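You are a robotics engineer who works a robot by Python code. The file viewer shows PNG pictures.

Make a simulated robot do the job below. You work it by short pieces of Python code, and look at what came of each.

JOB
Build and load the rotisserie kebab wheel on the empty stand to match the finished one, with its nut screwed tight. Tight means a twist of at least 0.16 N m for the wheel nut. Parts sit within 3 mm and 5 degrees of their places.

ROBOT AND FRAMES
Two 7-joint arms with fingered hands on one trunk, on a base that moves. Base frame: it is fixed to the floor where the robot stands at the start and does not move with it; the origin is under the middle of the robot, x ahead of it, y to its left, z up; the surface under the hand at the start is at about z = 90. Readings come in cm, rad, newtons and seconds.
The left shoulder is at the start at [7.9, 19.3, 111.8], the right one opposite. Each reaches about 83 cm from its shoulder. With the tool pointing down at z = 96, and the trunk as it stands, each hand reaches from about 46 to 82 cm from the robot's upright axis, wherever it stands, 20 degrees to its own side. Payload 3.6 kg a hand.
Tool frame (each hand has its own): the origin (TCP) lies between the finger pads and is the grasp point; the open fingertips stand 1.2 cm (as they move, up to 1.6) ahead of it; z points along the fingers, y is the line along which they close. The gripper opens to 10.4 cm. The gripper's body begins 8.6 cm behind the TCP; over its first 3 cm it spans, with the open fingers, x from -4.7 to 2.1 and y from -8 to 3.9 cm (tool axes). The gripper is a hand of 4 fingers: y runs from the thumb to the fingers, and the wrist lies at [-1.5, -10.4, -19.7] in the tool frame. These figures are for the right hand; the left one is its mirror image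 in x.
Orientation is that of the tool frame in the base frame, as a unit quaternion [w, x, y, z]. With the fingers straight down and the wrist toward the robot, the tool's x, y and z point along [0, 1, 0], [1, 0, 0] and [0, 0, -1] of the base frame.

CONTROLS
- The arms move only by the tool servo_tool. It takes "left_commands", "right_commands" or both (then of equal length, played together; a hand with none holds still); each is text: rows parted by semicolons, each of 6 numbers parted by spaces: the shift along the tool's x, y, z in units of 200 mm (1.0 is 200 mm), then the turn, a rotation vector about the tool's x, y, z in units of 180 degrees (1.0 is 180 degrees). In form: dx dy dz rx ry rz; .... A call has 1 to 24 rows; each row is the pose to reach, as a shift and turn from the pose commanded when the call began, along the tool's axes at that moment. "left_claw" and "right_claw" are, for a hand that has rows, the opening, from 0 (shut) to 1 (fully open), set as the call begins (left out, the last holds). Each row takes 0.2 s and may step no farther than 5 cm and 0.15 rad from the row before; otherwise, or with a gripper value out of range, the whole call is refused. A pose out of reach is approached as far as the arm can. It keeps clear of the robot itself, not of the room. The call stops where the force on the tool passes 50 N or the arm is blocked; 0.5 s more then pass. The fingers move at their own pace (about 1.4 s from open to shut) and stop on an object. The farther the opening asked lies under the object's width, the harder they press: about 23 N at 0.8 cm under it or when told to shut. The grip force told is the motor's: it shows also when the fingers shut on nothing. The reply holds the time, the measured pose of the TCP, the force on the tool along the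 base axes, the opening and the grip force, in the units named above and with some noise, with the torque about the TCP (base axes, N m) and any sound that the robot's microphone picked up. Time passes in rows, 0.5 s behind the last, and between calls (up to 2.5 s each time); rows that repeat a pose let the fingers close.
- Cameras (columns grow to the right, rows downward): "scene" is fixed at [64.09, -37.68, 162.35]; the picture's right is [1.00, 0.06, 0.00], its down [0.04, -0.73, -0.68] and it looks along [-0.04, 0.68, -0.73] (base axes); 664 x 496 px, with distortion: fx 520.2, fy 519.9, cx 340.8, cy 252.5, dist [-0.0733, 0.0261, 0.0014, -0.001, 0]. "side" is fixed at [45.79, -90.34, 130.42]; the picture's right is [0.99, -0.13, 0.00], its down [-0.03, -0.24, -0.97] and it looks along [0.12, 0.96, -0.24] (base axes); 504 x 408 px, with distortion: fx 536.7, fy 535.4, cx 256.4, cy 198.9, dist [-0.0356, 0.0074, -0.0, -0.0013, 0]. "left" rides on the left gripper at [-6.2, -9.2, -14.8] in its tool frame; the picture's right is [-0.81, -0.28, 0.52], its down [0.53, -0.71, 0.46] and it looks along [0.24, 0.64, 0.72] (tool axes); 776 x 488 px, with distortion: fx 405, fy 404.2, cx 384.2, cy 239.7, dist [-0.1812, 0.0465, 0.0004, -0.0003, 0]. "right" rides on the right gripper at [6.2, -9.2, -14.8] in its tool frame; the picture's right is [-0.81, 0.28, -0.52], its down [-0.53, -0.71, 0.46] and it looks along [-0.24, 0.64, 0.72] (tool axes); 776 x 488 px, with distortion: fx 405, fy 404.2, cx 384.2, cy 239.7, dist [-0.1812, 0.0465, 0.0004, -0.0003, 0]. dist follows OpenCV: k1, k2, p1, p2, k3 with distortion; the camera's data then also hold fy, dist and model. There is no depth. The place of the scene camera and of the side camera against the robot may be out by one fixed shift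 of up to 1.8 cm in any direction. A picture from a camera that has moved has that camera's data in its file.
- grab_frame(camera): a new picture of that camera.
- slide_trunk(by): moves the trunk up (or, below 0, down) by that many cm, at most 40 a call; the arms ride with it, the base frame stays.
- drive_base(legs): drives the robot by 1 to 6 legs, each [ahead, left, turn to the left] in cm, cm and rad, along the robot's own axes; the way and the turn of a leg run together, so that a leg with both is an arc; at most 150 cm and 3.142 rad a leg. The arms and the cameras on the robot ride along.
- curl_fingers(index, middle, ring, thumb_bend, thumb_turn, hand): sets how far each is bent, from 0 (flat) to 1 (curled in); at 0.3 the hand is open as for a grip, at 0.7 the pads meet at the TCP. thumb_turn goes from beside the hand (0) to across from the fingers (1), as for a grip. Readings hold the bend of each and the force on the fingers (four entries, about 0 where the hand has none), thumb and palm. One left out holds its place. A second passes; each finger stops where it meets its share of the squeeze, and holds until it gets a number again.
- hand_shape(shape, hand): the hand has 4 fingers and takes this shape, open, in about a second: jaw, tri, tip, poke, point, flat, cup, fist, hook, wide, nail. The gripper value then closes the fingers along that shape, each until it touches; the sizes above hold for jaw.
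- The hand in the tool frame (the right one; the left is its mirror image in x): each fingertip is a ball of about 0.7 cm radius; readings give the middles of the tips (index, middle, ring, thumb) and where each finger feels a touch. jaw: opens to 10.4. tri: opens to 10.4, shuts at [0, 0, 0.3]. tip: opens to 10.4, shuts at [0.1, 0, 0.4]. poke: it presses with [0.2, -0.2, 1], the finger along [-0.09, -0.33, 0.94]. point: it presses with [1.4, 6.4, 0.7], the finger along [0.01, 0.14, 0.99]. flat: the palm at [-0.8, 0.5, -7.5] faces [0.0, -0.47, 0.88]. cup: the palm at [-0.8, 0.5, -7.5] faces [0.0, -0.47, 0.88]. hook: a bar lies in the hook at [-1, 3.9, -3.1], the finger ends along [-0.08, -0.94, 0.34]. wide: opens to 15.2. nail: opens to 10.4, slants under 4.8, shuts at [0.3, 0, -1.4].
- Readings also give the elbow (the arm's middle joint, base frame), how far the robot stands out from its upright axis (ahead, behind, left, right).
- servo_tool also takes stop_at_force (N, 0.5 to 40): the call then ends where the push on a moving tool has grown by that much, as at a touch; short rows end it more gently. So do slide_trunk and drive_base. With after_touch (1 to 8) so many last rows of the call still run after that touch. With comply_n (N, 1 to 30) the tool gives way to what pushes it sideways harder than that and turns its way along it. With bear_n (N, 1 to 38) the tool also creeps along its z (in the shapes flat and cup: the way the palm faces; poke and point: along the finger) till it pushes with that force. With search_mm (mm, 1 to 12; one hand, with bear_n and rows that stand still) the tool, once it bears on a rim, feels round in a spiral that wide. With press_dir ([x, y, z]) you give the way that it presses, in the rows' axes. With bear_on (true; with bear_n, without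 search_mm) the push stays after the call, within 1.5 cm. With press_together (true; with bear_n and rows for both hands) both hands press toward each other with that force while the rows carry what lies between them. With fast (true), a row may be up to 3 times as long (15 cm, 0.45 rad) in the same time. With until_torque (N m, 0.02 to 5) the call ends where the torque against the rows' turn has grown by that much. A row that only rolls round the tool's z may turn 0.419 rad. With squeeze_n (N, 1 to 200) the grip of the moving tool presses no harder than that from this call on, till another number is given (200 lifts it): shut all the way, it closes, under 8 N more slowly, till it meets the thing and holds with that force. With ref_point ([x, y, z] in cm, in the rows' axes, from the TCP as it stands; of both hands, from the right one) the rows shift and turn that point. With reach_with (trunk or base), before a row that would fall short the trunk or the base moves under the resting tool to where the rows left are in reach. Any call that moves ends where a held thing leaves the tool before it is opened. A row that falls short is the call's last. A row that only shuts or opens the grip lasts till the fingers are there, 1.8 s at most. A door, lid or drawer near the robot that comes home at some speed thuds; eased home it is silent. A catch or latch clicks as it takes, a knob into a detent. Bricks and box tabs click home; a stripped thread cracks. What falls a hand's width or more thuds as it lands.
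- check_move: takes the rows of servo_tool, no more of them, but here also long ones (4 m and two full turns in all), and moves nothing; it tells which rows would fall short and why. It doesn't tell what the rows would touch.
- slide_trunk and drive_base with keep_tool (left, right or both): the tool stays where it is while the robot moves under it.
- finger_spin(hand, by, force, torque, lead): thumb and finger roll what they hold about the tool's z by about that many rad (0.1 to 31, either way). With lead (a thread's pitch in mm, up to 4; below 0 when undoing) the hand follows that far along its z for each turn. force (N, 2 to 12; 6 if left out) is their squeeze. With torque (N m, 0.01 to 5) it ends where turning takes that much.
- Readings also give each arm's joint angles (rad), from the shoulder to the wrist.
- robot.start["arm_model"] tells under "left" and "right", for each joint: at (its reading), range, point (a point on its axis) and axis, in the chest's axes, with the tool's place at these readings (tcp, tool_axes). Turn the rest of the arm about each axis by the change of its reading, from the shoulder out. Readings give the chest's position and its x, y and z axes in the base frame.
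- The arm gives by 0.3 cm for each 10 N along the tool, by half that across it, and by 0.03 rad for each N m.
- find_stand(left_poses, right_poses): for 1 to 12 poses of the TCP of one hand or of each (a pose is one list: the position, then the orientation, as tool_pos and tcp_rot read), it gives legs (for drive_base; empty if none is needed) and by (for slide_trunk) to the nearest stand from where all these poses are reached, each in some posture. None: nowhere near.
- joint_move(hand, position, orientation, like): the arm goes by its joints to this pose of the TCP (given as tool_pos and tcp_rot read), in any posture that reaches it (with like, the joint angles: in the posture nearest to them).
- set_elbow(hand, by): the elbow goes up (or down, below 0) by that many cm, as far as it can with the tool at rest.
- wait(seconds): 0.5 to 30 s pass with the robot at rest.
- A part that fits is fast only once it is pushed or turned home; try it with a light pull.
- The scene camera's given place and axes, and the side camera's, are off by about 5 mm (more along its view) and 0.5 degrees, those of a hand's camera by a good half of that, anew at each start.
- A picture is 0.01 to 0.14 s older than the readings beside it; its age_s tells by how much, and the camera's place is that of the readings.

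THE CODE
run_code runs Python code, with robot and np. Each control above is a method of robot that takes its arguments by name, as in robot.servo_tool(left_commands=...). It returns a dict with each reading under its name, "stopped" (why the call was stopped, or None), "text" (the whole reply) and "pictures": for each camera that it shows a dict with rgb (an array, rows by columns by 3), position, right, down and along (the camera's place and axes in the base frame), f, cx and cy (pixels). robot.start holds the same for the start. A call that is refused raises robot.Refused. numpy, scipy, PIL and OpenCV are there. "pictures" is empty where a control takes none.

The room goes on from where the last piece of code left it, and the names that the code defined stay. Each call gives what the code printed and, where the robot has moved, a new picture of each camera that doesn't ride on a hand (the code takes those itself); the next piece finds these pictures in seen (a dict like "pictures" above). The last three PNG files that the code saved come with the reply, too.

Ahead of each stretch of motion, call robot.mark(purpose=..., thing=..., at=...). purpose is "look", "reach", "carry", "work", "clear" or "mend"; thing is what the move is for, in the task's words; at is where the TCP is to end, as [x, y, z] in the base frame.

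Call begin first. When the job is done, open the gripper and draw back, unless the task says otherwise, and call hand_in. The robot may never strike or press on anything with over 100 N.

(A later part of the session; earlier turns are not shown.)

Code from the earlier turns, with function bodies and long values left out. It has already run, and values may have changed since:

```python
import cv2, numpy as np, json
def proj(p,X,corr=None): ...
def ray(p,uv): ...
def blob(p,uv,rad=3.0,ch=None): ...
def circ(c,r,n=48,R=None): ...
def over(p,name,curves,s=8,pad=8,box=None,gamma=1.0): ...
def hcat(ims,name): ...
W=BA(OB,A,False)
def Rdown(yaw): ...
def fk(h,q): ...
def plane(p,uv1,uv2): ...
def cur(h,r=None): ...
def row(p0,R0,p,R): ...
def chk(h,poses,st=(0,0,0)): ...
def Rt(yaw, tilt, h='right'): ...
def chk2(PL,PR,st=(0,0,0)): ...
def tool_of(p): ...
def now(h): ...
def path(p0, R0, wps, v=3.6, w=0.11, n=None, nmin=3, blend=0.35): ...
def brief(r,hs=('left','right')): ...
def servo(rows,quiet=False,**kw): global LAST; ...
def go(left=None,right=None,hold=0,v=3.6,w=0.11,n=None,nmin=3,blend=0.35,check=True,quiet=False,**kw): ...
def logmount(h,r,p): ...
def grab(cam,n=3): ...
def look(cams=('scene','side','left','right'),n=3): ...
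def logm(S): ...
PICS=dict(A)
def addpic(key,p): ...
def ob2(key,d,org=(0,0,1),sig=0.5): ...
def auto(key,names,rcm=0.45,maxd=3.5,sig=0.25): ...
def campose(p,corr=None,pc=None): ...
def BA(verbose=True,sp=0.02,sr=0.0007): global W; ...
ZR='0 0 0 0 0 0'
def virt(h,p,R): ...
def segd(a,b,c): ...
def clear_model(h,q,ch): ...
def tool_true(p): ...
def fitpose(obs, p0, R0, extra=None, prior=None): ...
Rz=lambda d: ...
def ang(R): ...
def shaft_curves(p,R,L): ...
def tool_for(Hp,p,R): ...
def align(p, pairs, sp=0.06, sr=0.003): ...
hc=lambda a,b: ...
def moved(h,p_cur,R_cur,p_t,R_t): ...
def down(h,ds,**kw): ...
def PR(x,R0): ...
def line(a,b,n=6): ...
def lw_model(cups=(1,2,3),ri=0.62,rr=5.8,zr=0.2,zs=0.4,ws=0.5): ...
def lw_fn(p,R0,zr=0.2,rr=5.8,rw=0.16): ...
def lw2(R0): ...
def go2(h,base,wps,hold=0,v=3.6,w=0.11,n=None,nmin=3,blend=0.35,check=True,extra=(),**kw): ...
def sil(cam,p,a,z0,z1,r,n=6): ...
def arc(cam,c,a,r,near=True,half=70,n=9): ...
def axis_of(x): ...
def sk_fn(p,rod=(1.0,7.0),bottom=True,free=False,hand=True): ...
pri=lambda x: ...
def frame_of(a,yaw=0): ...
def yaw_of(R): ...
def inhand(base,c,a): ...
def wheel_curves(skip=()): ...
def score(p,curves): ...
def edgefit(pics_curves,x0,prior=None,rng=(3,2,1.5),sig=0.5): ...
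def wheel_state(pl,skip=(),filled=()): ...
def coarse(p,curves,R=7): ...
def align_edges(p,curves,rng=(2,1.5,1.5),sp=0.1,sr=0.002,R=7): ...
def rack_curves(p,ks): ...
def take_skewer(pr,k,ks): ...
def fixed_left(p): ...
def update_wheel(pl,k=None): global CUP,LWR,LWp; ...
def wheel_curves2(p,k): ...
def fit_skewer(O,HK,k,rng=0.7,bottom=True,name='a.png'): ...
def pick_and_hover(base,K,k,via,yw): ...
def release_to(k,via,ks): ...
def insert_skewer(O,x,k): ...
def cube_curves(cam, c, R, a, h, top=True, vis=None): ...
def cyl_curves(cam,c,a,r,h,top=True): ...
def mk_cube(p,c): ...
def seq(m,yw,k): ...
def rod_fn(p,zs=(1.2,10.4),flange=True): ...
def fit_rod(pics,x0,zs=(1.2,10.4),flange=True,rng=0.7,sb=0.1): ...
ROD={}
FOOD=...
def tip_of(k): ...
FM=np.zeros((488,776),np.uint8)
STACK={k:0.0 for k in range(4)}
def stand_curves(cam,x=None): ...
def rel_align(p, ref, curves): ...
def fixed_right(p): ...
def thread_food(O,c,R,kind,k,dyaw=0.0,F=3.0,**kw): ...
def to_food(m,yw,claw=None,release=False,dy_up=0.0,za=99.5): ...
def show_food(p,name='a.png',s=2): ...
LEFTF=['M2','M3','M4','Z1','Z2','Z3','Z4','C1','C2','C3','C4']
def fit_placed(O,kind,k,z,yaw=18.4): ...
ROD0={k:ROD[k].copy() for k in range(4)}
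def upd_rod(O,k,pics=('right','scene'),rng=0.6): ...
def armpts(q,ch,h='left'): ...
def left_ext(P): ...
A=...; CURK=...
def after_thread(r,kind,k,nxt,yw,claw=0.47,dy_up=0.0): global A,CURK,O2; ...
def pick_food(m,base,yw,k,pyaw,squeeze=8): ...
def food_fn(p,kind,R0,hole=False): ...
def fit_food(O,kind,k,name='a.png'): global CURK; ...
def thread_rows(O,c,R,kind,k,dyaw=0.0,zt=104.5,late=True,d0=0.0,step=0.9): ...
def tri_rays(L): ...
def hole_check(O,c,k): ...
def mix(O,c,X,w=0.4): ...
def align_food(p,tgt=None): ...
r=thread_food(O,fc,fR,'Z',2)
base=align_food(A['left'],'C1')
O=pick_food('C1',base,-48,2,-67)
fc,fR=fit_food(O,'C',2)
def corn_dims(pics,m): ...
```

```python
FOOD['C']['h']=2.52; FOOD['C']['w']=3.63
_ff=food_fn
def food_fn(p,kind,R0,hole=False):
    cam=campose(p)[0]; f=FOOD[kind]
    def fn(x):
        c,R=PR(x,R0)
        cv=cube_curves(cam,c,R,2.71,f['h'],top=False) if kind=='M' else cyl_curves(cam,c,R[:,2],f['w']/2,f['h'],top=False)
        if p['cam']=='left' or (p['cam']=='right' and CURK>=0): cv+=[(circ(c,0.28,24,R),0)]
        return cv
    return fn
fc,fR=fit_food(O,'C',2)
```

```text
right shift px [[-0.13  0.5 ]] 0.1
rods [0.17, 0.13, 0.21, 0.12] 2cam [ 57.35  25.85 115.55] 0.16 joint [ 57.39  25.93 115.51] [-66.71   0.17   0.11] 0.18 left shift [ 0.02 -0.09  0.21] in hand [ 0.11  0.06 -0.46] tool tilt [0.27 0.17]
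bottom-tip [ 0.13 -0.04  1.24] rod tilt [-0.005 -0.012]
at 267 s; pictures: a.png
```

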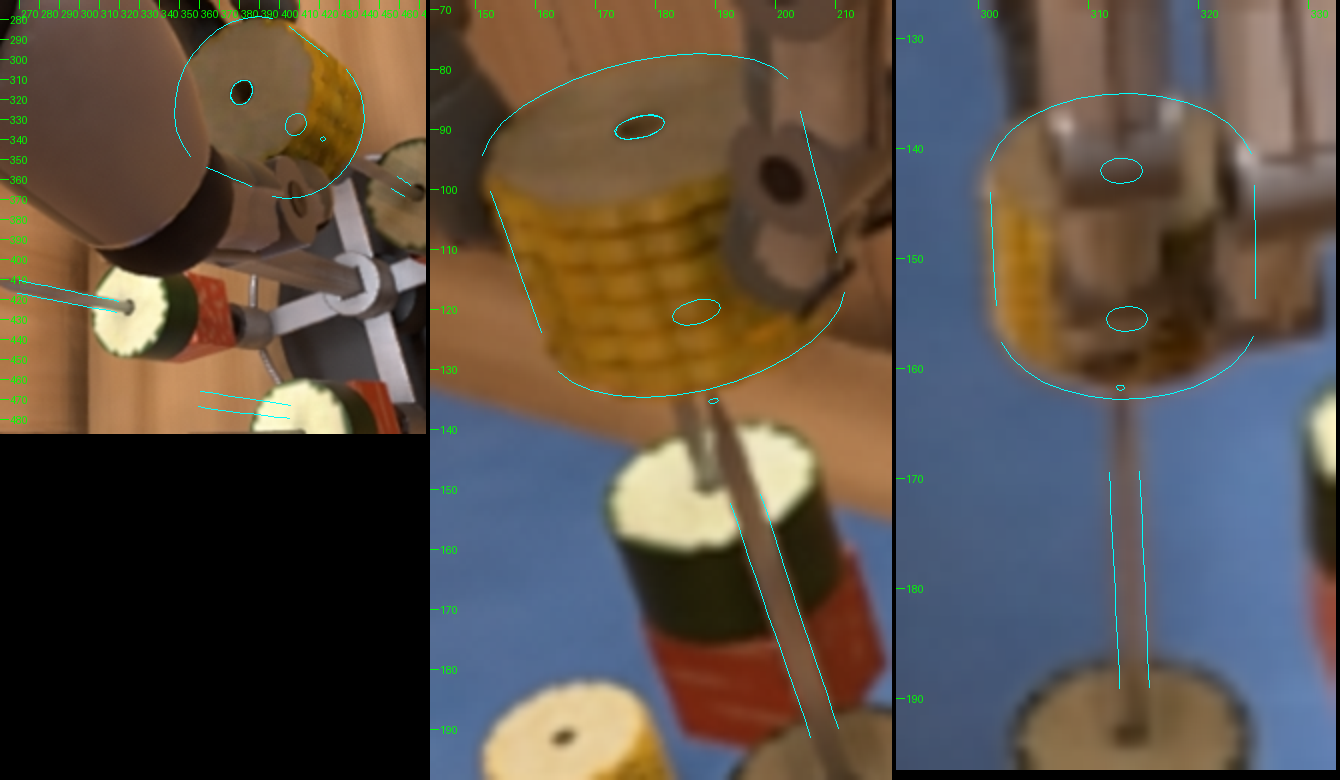

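```python
def sane_rods():
    D=np.array([ROD[k][3:5]-ROD0[k][3:5] for k in range(4)]); m=np.median(D,0)
    for k in range(4):
        if np.linalg.norm(D[k]-m)>0.02:
            print('reset rod',k); ROD[k]=np.r_[ROD0[k][:2]+6*m,ROD0[k][2],ROD0[k][3:5]+m]
sane_rods()
def to_food(m,yw,claw=None,release=False,dy_up=0.0,za=99.5):
    tp,tR=now('left'); y0=yaw_of(tR); c=W[m]; pa=np.array([c[0],c[1],za]); d=pa[:2]-tp[:2]
    s=np.linspace(0,1,60); dist=np.linalg.norm(tp[:2]+s[:,None]*d-W['stand'][:2],axis=1); s1=s[np.max(np.nonzero(dist<12.5)[0])]
    p1=np.r_[tp[:2]+s1*d,116.0]
    wps=[([tp[0],tp[1],116.5],Rdown(y0+dy_up)),(p1,Rdown(y0+dy_up+(yw-y0-dy_up)*0.55)),(np.r_[pa[:2]-0.1*(1-s1)*d,za+5],Rdown(yw)),(pa,Rdown(yw))]
    if release:
        robot.mark(purpose='clear',thing=release,at=[tp[0],tp[1],116.5])
        r=servo({'left':[ZR]},left_claw=claw)
        if r['stopped']: return None
    robot.mark(purpose='reach',thing=FOOD[m[0]]['name'],at=[c[0],c[1],c[2]-0.4])
    r=go2('left',(tp,tR),wps,v=3.4,hold=1,blend=0.25,**({} if claw is None or release else {'left_claw':claw}))
    return look(('left','right','scene'))
r=thread_food(O,mix(O,fc,fc+[-0.03,0,0],1),fR,'C',2)
if r is not None and not r['stopped']: after_thread(r,'C',2,'C2',-48,claw=0.5); sane_rods()
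```

```text
reset rod 1
corr [-0.12  0.    0.  ] end [ 57.16  26.03 107.3 ]
left pos [57.25, 26.03, 107.21] F [-0.4, 0.2, -0.5] M [0.05, 0.02, 0.01] w 2.93 grip 8.0 ff [4.8, 3.0, 0.0, 0.0, 7.4, 0.1] q [-0.56, 2.19, 0.91, 1.95, 2.14, -0.73, -0.48] elb [33.81, 55.36, 132.9]
t 270.6 stopped None ["left joints allow a turn about the tool's z of: [1.396, -0.349]"]
left pos [57.25, 26.03, 107.23] F [-0.1, -0.1, -0.1] M [0.01, -0.01, -0.02] w 5.18 grip 0.1 ff [0.1, 0.0, 0.1, 0.1, 0.0, 0.0] q [-0.56, 2.19, 0.91, 1.95, 2.14, -0.73, -0.48] elb [33.81, 55.36, 132.9]
t 272.3 stopped None ["left joints allow a turn about the tool's z of: [1.396, -0.349]"]
left pos [61.37, 44.44, 99.48] F [0.1, -0.1, -0.3] M [0.0, -0.01, -0.01] w 5.22 grip 0.1 ff [0.1, 0.0, 0.0, 0.0, 0.0, 0.1] q [-0.66, 1.92, 0.78, 1.67, 2.14, -0.72, -0.72] elb [28.4, 60.2, 127.22]
t 275.7 stopped None ["left joints allow a turn about the tool's z of: [2.443, -0.349]"]
right shift px [[-0.07  0.59]] 0.1
placed 2 [ 57.27  25.96 107.72] off [ 0.01 -0.06  0.1 ] [18.4  -0.07 -0.13] 0.3
[56.1, 26.0, 54.7, 52.5]
at 276 s; pictures: scene, side, b.png, a.png
```

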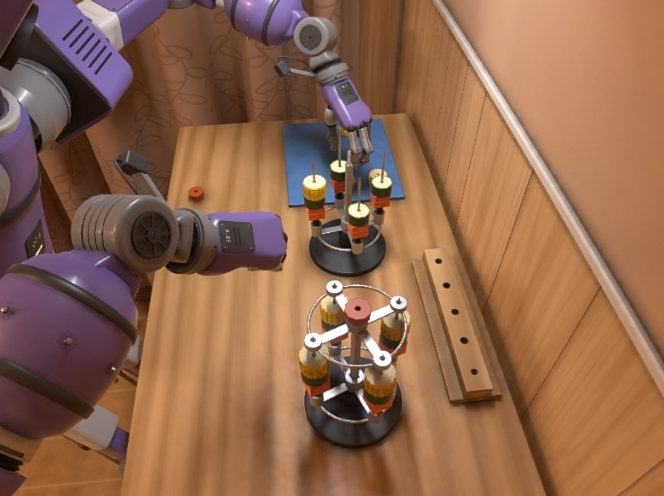

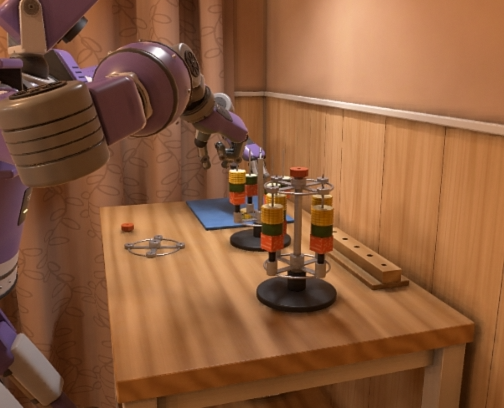

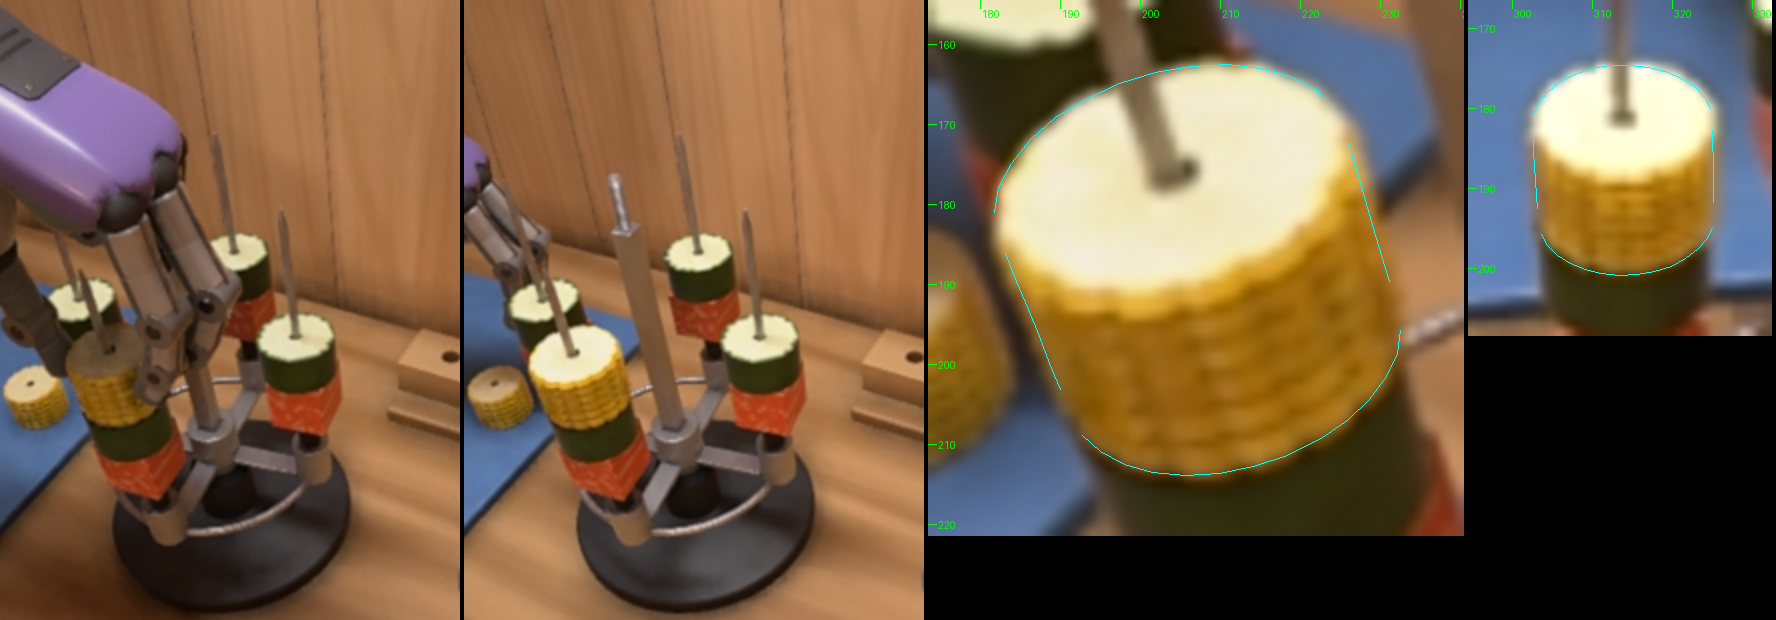

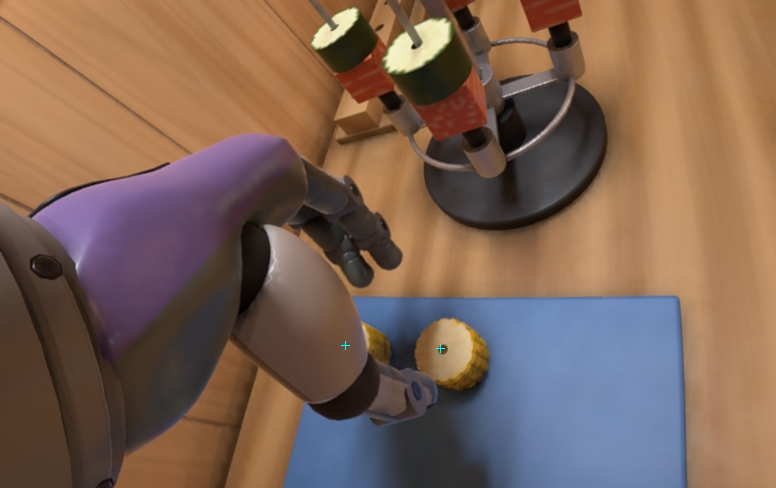

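```python
W['C2'][:2]=[61.66,44.42]
base=align_food(A['left'],'C2'); print(base[0],yaw_of(base[1]))
O=pick_food('C2',base,-48,0,-60); LEFTF.remove('C2')
fc,fR=fit_food(O,'C',0); X=hole_check(O,fc,0); sane_rods()
```

```text
aligned on ['C2'] max res 0.17 [-0.108 -0.074  0.028  0.001 -0.001  0.   ]
[61.535 44.522 99.648] -47.64496705943379
left pos [61.54, 44.35, 93.14] F [-0.5, -0.9, -0.2] M [-0.03, 0.01, -0.01] w 5.22 grip 0.0 ff [0.1, 0.1, 0.0, 0.0, 0.0, 0.0] q [-0.85, 1.97, 0.8, 1.61, 2.22, -0.59, -0.85] elb [30.77, 59.33, 125.54]
t 277.4 stopped None ["left joints allow a turn about the tool's z of: [1.745, -0.175]"]
stands [56.2, 26.0, 54.1, 52.5]
left pos [61.53, 44.36, 93.15] F [-0.1, 0.6, -0.1] M [0.01, -0.01, 0.02] w 3.16 grip 7.5 ff [3.4, 3.1, 0.0, 0.1, 6.6, 0.1] q [-0.85, 1.97, 0.8, 1.61, 2.22, -0.59, -0.85] elb [30.77, 59.33, 125.54]
t 278.9 stopped None ["left joints allow a turn about the tool's z of: [1.745, -0.175]"]
[[-0.96, 2.06, 0.42], [0.9, 2.16, 0.42], [2.45, -0.73, -5.96], [-0.03, -2.56, 0.26]] [[-0.66, 1.74, 0.39], [0.79, 1.76, 0.38], None, [-0.16, -1.91, 0.34]]
left pos [68.25, 29.85, 114.6] F [-0.2, -0.4, -0.3] M [0.0, -0.01, -0.01] w 2.95 grip 8.0 ff [4.4, 4.1, 0.0, 0.0, 8.4, 0.1] q [-0.62, 2.39, 1.03, 1.38, 2.37, -0.99, -0.66] elb [37.61, 50.69, 134.66]
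t 282.1 stopped None ["left joints allow a turn about the tool's z of: [0.524, -1.745]"]
right shift px [[0.04 0.6 ]] 0.09
rods [0.22, 0.17, 0.19, 0.19] 2cam [ 68.34  29.76 115.35] 0.42 joint [ 68.37  29.77 115.34] [-59.95   0.59   0.17] 0.32 left shift [ 0.08 -0.16 -0.03] in hand [ 0.02 -0.05 -0.58] tool tilt [0.4  0.17]
bottom-tip [0.02 0.05 1.06] rod tilt [-0.004 -0.007]
hole by 2 cams [ 68.53  29.93 115.32] [0.044, 0.122] minus fit [ 0.16  0.16 -0.02]
at 282 s; pictures: scene, side, a.png
```

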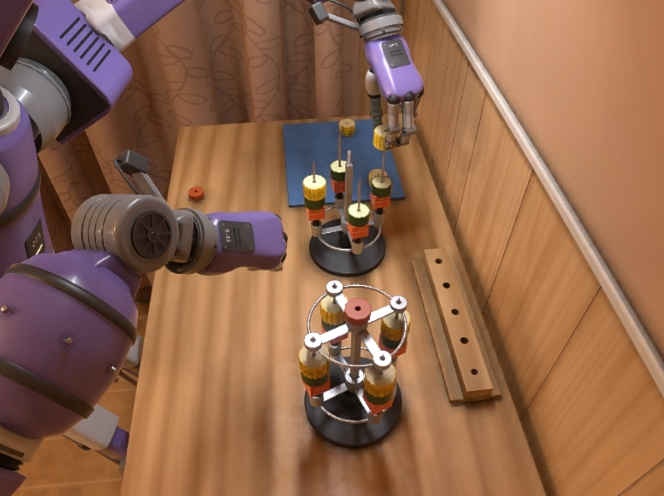

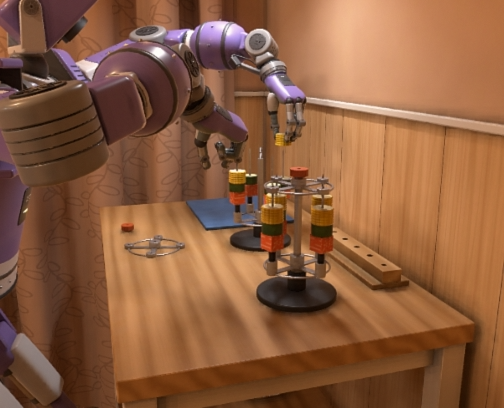

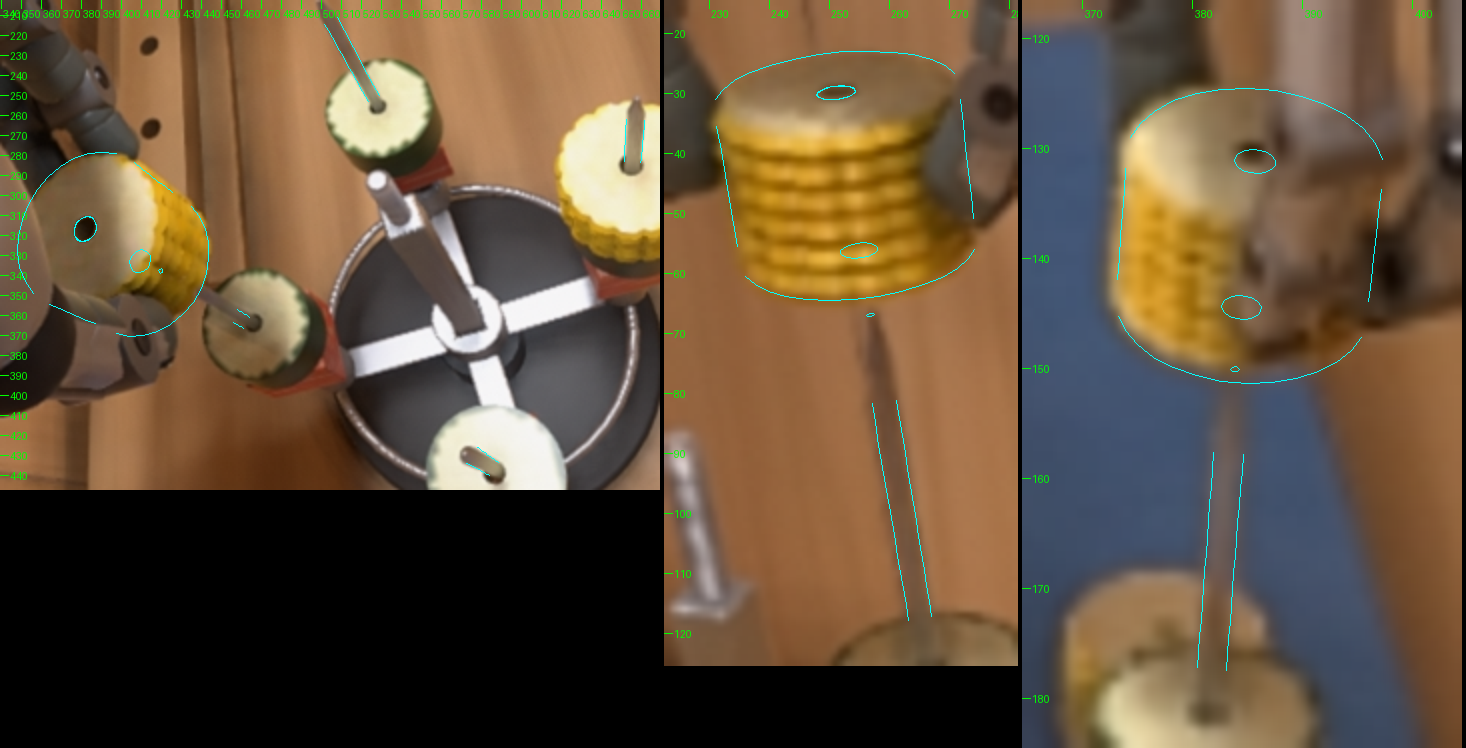

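```python
r=thread_food(O,fc,fR,'C',0)
if r is not None and not r['stopped']: after_thread(r,'C',0,'C3',-22,claw=0.5); sane_rods()
```

```text
corr [-0.06 -0.07  0.  ] end [ 68.35  29.7  107.2 ]
left pos [68.3, 29.76, 107.12] F [-0.2, 0.0, 0.1] M [-0.01, 0.0, -0.04] w 2.95 grip 8.0 ff [4.5, 4.1, 0.0, 0.0, 8.5, 0.0] q [-0.73, 2.35, 0.99, 1.47, 2.3, -0.82, -0.69] elb [38.8, 51.96, 131.86]
t 285.7 stopped None ["left joints allow a turn about the tool's z of: [0.698, -0.524]"]
left pos [68.29, 29.76, 107.13] F [-0.3, 0.0, -0.4] M [-0.01, 0.0, 0.02] w 5.13 grip 0.1 ff [0.1, 0.1, 0.0, 0.0, 0.0, 0.1] q [-0.73, 2.35, 0.99, 1.47, 2.3, -0.82, -0.69] elb [38.8, 51.96, 131.86]
t 287.5 stopped None ["left joints allow a turn about the tool's z of: [0.698, -0.524]"]
left pos [68.24, 45.82, 99.54] F [-0.6, -0.4, -0.1] M [0.0, -0.01, 0.01] w 5.13 grip 0.0 ff [0.0, 0.0, 0.0, 0.0, 0.0, 0.0] q [-0.65, 2.12, 0.66, 1.54, 1.96, -0.52, -0.11] elb [33.09, 57.2, 129.75]
t 290.6 stopped None ["left joints allow a turn about the tool's z of: [1.222, 0.0]"]
right shift px [[-0.1   0.62]] 0.08
placed 0 [ 68.42  29.8  107.71] off [0.08 0.08 0.08] [18.4  -0.06  0.12] 0.25
[64.1, 26.0, 52.1, 52.5]
at 291 s; pictures: scene, side, b.png, a.png
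```

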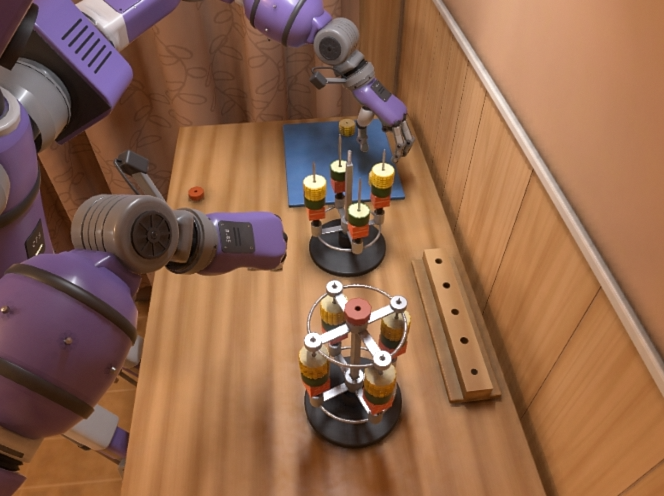

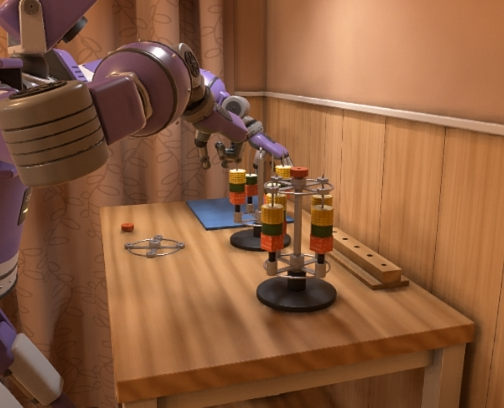

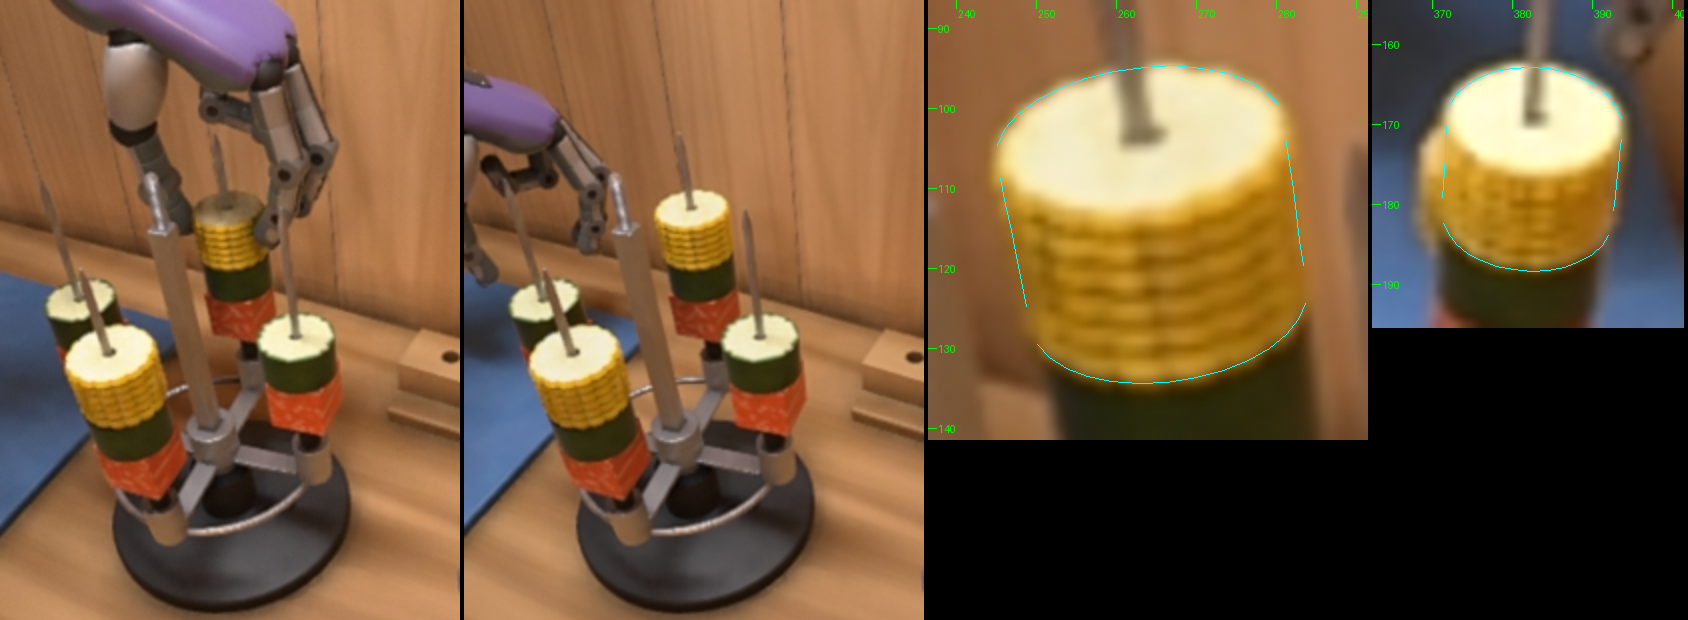

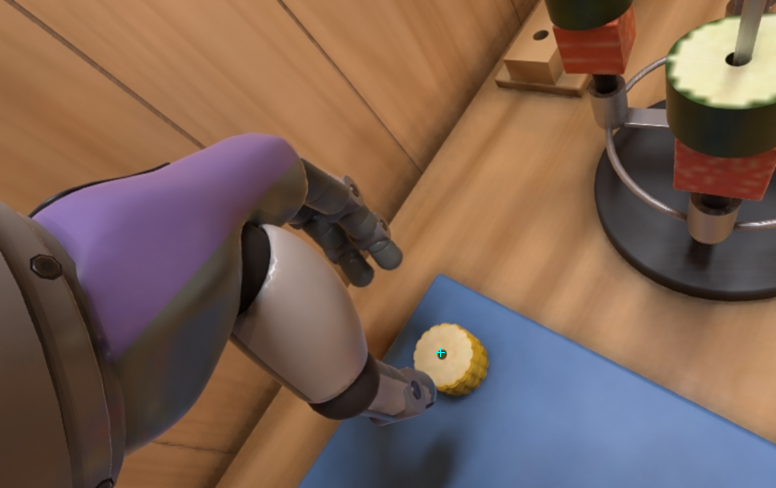

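```python
base=align_food(A['left'],'C3'); print(base[0],yaw_of(base[1]))
O=pick_food('C3',base,-22,3,10); LEFTF.remove('C3')
fc,fR=fit_food(O,'C',3); X=hole_check(O,fc,3); sane_rods()
```

```text
aligned on ['C3'] max res 0.17 [-0.061 -0.111  0.03   0.001 -0.001  0.   ]
[68.399 45.91  99.567] -21.879175076180438
left pos [68.36, 45.95, 93.24] F [0.3, 0.2, -0.7] M [0.02, -0.03, -0.02] w 5.13 grip 0.1 ff [0.0, 0.1, 0.0, 0.0, 0.1, 0.0] q [-0.82, 2.15, 0.67, 1.49, 1.96, -0.38, -0.15] elb [34.87, 56.62, 127.3]
t 292.3 stopped None ["left joints allow a turn about the tool's z of: [1.047, 0.0]"]
stands [64.1, 26.0, 51.6, 52.5]
left pos [68.37, 45.94, 93.28] F [-0.3, 0.2, -0.8] M [-0.01, -0.01, 0.0] w 2.94 grip 8.0 ff [4.1, 3.9, 0.0, 0.0, 7.5, 0.1] q [-0.82, 2.15, 0.67, 1.49, 1.96, -0.38, -0.15] elb [34.87, 56.62, 127.3]
t 293.8 stopped None ["left joints allow a turn about the tool's z of: [1.047, 0.0]"]
[[-0.86, 2.09, 0.4], [0.92, 2.07, 0.39], [2.42, -0.7, -5.96], [-0.04, -2.48, 0.29]] [[-0.72, 1.58, 0.4], [0.56, 1.69, 0.41], None, [0.13, -1.99, 0.3]]
left pos [64.62, 22.47, 114.74] F [0.1, 0.9, -0.4] M [-0.01, 0.01, 0.02] w 2.9 grip 7.9 ff [3.9, 3.8, 0.1, 0.1, 7.4, 0.0] q [-0.58, 2.54, 1.18, 1.87, 1.39, -1.29, 1.45] elb [39.6, 46.86, 137.62]
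t 297.7 stopped None ["left joints allow a turn about the tool's z of: [1.92, -0.175]"]
right shift px [[-0.13  0.7 ]] 0.09
rods [0.23, 0.12, 0.18, 0.15] 2cam [ 64.63  22.29 115.3 ] 0.28 joint [ 64.79  22.43 115.2 ] [9.69 0.07 0.23] 0.27 left shift [ 0.36  0.13 -0.34] in hand [-0.11 -0.15 -0.75] tool tilt [-0.1   0.17]
bottom-tip [0.12 0.07 0.94] rod tilt [-0.001 -0.004]
hole by 2 cams [ 64.54  22.39 115.34] [0.035, 0.099] minus fit [-0.25 -0.05  0.14]
reset rod 1
at 298 s; pictures: scene, side, a.png
```

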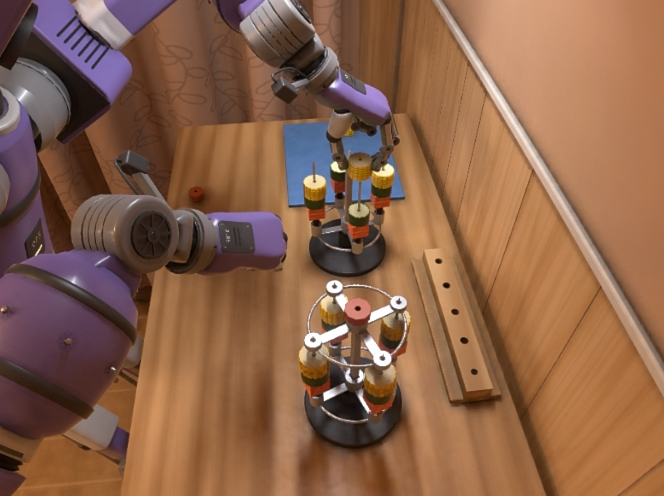

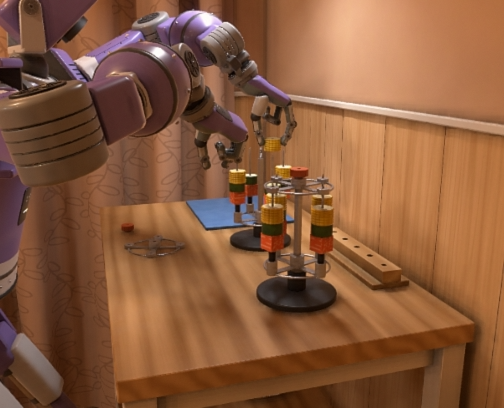

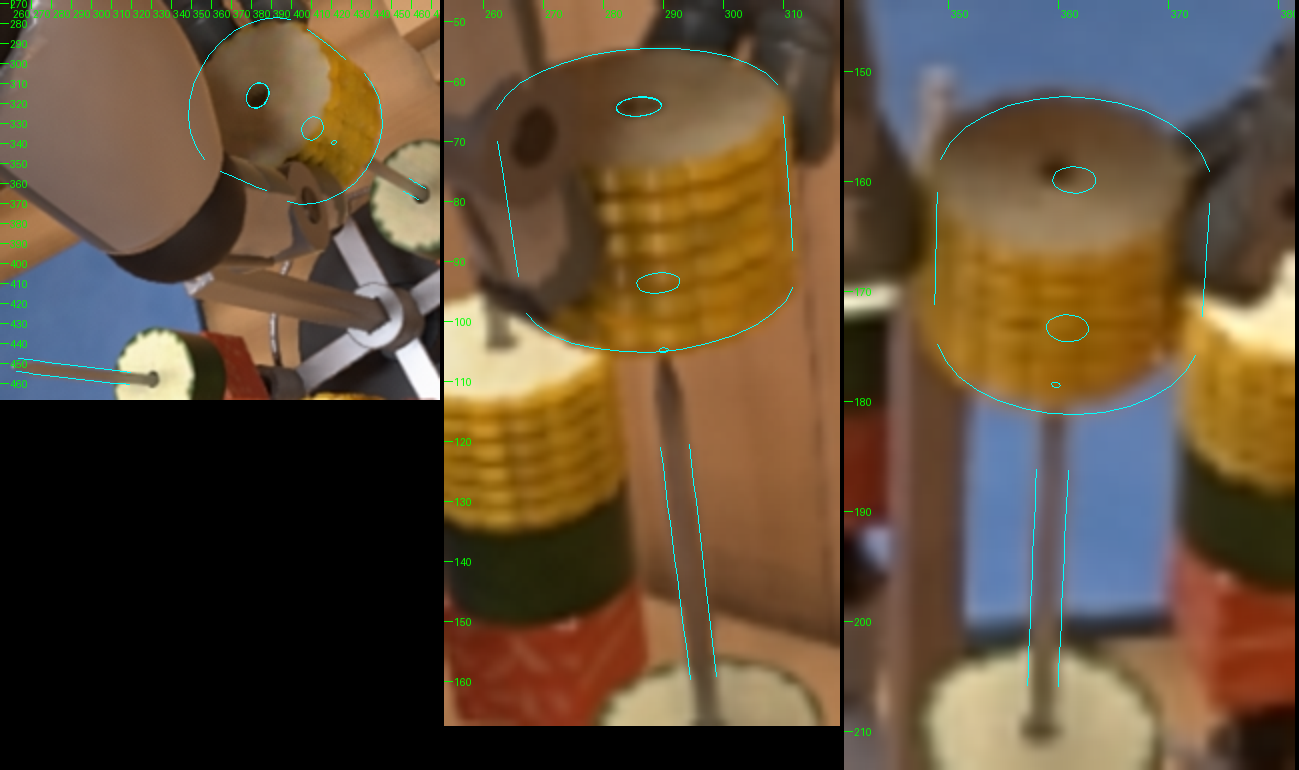

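```python
def refit_holes(O,kind,k,c,use_scene=True,rods=None,name='a.png'):
    pr,ps,pl=O['right'],O['scene'],O['left']; f=FOOD[kind]; pl['pc']=np.zeros(6); tp,tR=tool_true(pl); R0=tR@Rdown(0).T
    ur=blob(pr,blob(pr,proj(pr,c)[0],5),4.5); us=blob(ps,blob(ps,proj(ps,c)[0],3),2.6); ul=blob(pl,blob(pl,proj(pl,tp+tR@[0,-0.1,-f['dz']])[0],14),10)
    cam=campose(pl)[0]; wc=[]
    for j in (rods or [k]): wc+=sil(cam,ROD[j][:3],axis_of(ROD[j]),STACK[j]+0.6,10.4 if j!=k else STACK[j]+2.6,0.2,14)
    pl['mask']=FM; f2=[(p,food_fn(p,kind,R0)) for p in (pr,ps)]; fl=food_fn(pl,kind,R0)
    fnl=lambda x:[(q-x[6:9],pol) for q,pol in fl(x[:6])+wc]
    fs=[(pl,fnl)]+[(p,(lambda gg:(lambda x:gg(x[:6])))(gg)) for p,gg in f2]
    o,d=ray(pl,ul); d=d[0]; c0=o+d*((tp-o)@tR[:,2]-f['dz'])/(d@tR[:,2])
    pri=lambda x:np.r_[x[3:5]/0.004,x[5]/0.001,(x[:3]-x[6:9]-c0)/0.08,x[6:9]/0.1,(proj(pr,x[:3])[0]-ur)/0.15,(proj(ps,x[:3])[0]-us)/np.array([0.08,0.2])*use_scene]
    x,sd,md=edgefit(fs,np.r_[c,0,0,0,c-c0],prior=pri,rng=(2,1.5,1.5))
    c,R=PR(x,R0); b=c-R[:,2]*f['h']; t=tip_of(k); O['base']=(tp+x[6:9],tR)
    print('c',c.round(2),ang(R),md,'left shift',x[6:9].round(2),'in hand',(tR.T@(c-x[6:9]-tp)).round(2),'bottom-tip',(b-t).round(2))
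    mk=[circ(t,0.06,8),circ(b,0.29,16,R),circ(c,0.29,16,R)]
    hcat([over(pl,None,[q for q,_ in fnl(x)]+[m-x[6:9] for m in mk],4),over(pr,None,[q for q,_ in f2[0][1](x[:6])]+mk,7),over(ps,None,[q for q,_ in f2[1][1](x[:6])]+mk,12)],name)
    return c,R
fc,fR=refit_holes(O,'C',3,X)
```

```text
c [ 64.55  22.33 115.33] [ 9.69 -0.1   0.09] 0.44 left shift [ 0.05 -0.14  0.01] in hand [ 0.04 -0.05 -0.53] bottom-tip [-0.11 -0.03  1.07]
at 298 s; pictures: a.png
```

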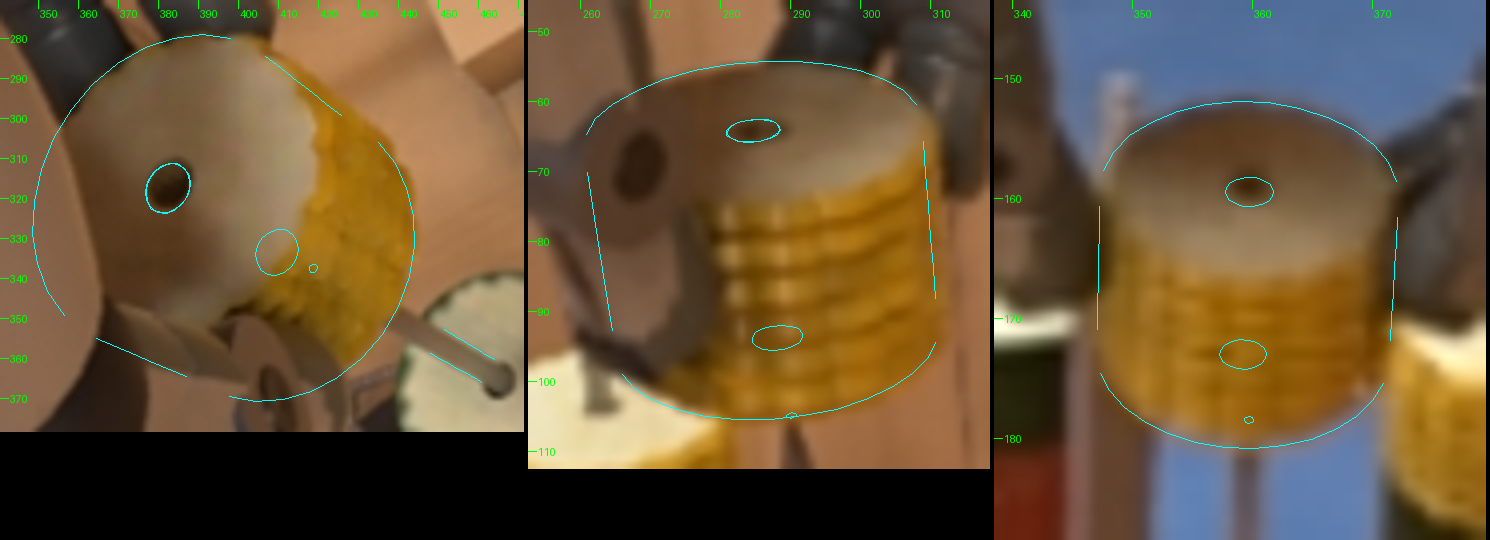

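```python
r=thread_food(O,mix(O,fc,fc+[0.03,-0.02,0],1),fR,'C',3)
if r is not None and not r['stopped']: after_thread(r,'C',3,'C4',25,claw=0.5); sane_rods()
```

```text
corr [0.08 0.04 0.  ] end [ 64.72  22.36 107.26]
left pos [64.69, 22.39, 107.22] F [1.0, -0.7, 0.2] M [0.01, -0.01, -0.03] w 2.9 grip 8.0 ff [3.9, 3.9, 0.1, 0.0, 7.4, 0.0] q [-0.74, 2.52, 1.16, 1.93, 1.19, -1.25, 1.57] elb [41.47, 47.48, 133.35]
t 301.4 stopped None ["left joints allow a turn about the tool's z of: [1.92, -0.175]"]
left pos [64.69, 22.41, 107.24] F [-0.2, 0.0, 0.6] M [0.0, 0.02, 0.01] w 5.11 grip 0.1 ff [0.0, 0.0, 0.0, 0.0, 0.0, 0.0] q [-0.74, 2.52, 1.16, 1.93, 1.19, -1.25, 1.57] elb [41.48, 47.21, 133.39]
t 302.8 stopped None ["left joints allow a turn about the tool's z of: [1.92, -0.175]"]
left pos [60.72, 64.37, 99.58] F [-0.1, 0.5, -0.4] M [-0.03, 0.01, -0.02] w 5.19 grip 0.2 ff [0.0, 0.0, 0.0, 0.0, 0.0, 0.0] q [-0.64, 1.67, 0.89, 1.63, 1.18, -0.9, 0.75] elb [22.17, 62.26, 123.69]
t 307.1 stopped None ["left joints allow a turn about the tool's z of: [1.571, -2.269]"]
right shift px [[-0.03  0.54]] 0.09
placed 3 [ 64.62  22.27 107.71] off [-0.07 -0.08  0.06] [18.4  -0.03  0.01] 0.34
[55.7, 26.0, 59.3, 52.5]
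at 307 s; pictures: scene, side, b.png, a.png
```

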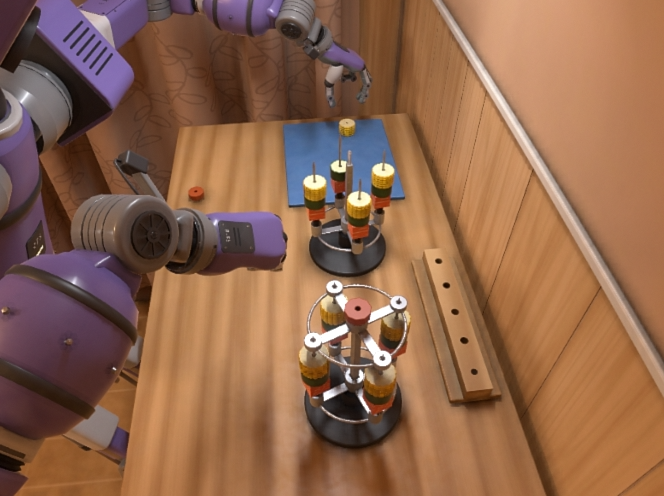

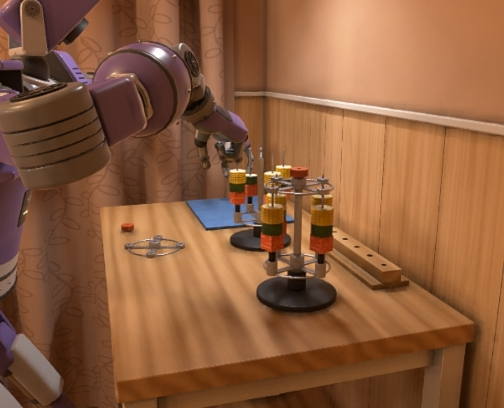

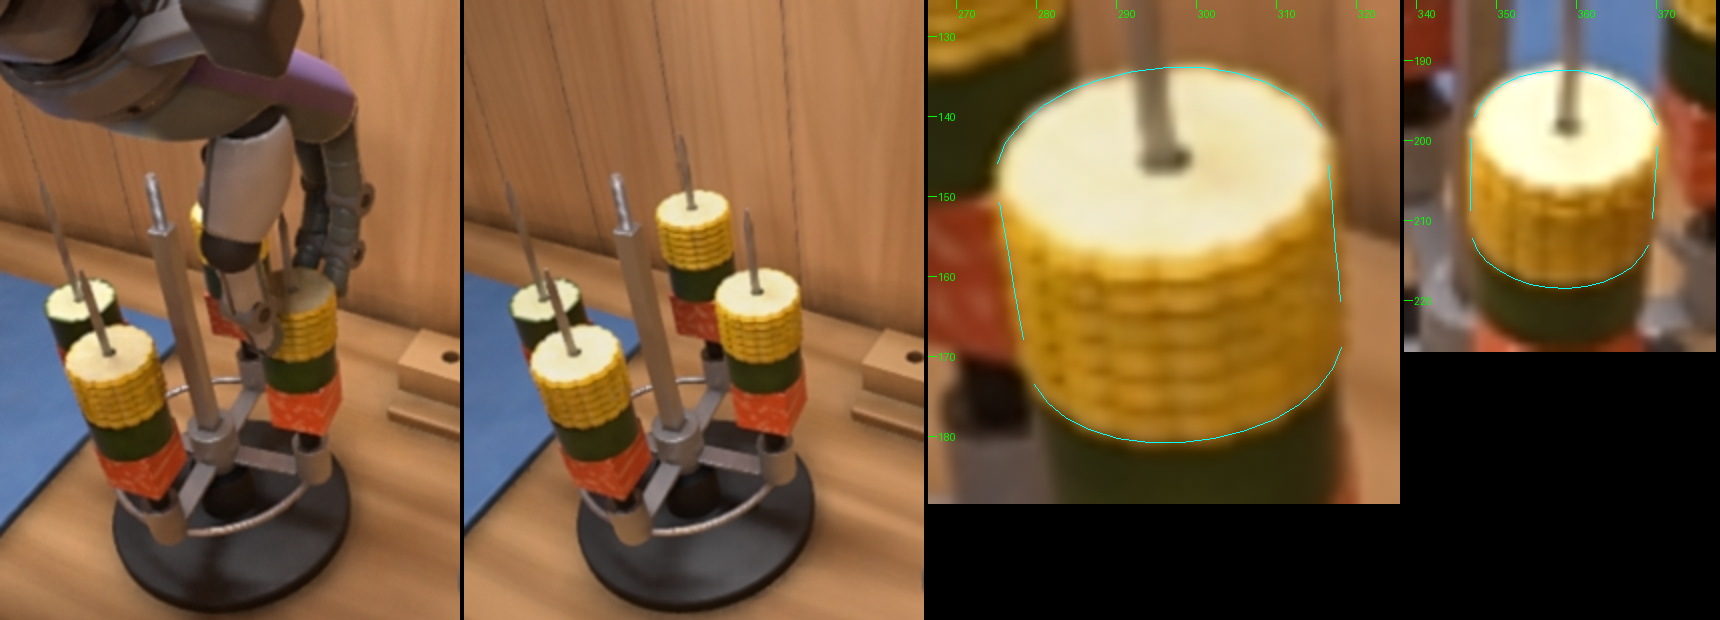

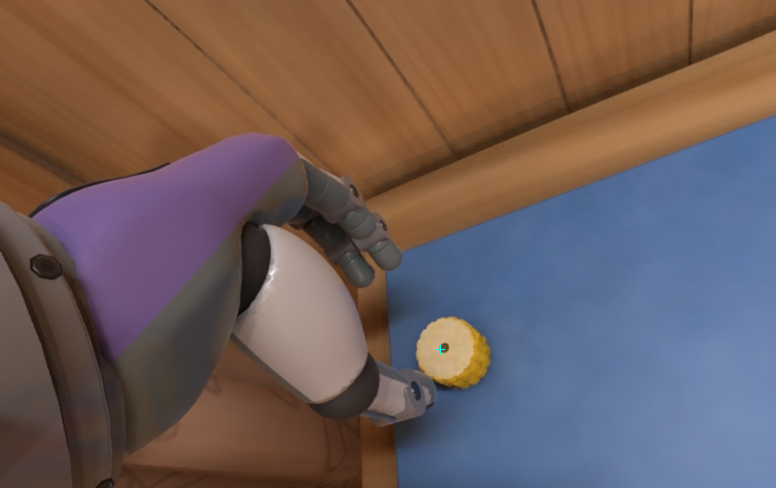

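```python
print([ (k,tip_of(k).round(2),ROD[k][3:5].round(3)) for k in range(4)])
base=align_food(A['left'],'C4'); print(base[0],yaw_of(base[1]))
O=pick_food('C4',base,25,1,15); LEFTF.remove('C4')
fc,fR=fit_food(O,'C',1); X=hole_check(O,fc,1); print([ (k,tip_of(k).round(2),ROD[k][3:5].round(3)) for k in range(4)])
```

```text
[(0, array([ 68.38,  29.66, 111.76]), array([-0.001, -0.01 ])), (1, array([ 61.  ,  33.32, 111.8 ]), array([-0.004, -0.012])), (2, array([ 57.29,  25.91, 111.74]), array([-0.003, -0.015])), (3, array([ 64.7 ,  22.33, 111.73]), array([ 0.001, -0.007]))]
aligned on ['C4'] max res 0.2 [-0.18   0.086 -0.005 -0.001 -0.001  0.   ]
[60.771 64.437 99.711] 25.13147926140045
left pos [61.16, 64.38, 93.33] F [-0.7, -0.2, 0.2] M [-0.01, -0.03, 0.01] w 5.19 grip 0.1 ff [0.1, 0.1, 0.0, 0.0, 0.0, 0.0] q [-0.77, 1.74, 0.78, 1.57, 1.11, -0.7, 0.9] elb [24.23, 61.98, 123.8]
t 308.8 stopped None ["left joints allow a turn about the tool's z of: [0.175, -2.094]"]
stands [56.0, 26.0, 59.3, 52.5]
left pos [61.15, 64.39, 93.32] F [0.1, -0.3, -0.2] M [0.03, -0.02, -0.02] w 2.91 grip 8.1 ff [3.4, 3.9, 0.1, 0.1, 7.2, 0.1] q [-0.77, 1.74, 0.78, 1.57, 1.11, -0.7, 0.9] elb [24.23, 61.98, 123.8]
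t 310.3 stopped None ["left joints allow a turn about the tool's z of: [0.175, -2.094]"]
[[-0.9, 1.96, 0.47], [0.82, 2.13, 0.46], [2.53, -0.67, -5.77], [0.06, -2.54, 0.31]] [[-0.57, 1.67, 0.42], [0.63, 1.61, 0.43], None, [-0.05, -1.97, 0.33]]
left pos [61.09, 33.23, 114.8] F [0.0, -0.3, 0.1] M [0.03, 0.03, 0.0] w 2.92 grip 7.3 ff [4.2, 4.5, 0.0, 0.0, 8.4, 0.0] q [-0.48, 2.21, 1.12, 2.06, 1.35, -1.35, 1.37] elb [33.16, 55.16, 135.15]
t 313.9 stopped None ["left joints allow a turn about the tool's z of: [2.793, -1.222]"]
right shift px [[-0.01  0.51]] 0.11
rods [0.21, 0.14, 0.16, 0.18] 2cam [ 60.98  33.26 115.38] 0.37 joint [ 60.96  33.19 115.41] [14.8   0.01 -0.06] 0.23 left shift [-0.08 -0.14  0.17] in hand [ 0.07 -0.06 -0.5 ] tool tilt [-0.11  0.26]
bottom-tip [-0.04 -0.16  1.09] rod tilt [-0.003 -0.011]
hole by 2 cams [ 60.93  33.18 115.48] [0.04, 0.112] minus fit [-0.03 -0.    0.08]
[(0, array([ 68.34,  28.93, 111.74]), array([-0.003, -0.052])), (1, array([ 61.  ,  33.35, 111.8 ]), array([-0.003, -0.011])), (2, array([ 57.3 ,  25.93, 111.75]), array([-0.002, -0.014])), (3, array([ 64.69,  22.32, 111.73]), array([ 0.001, -0.007]))]
at 314 s; pictures: scene, side, a.png
```

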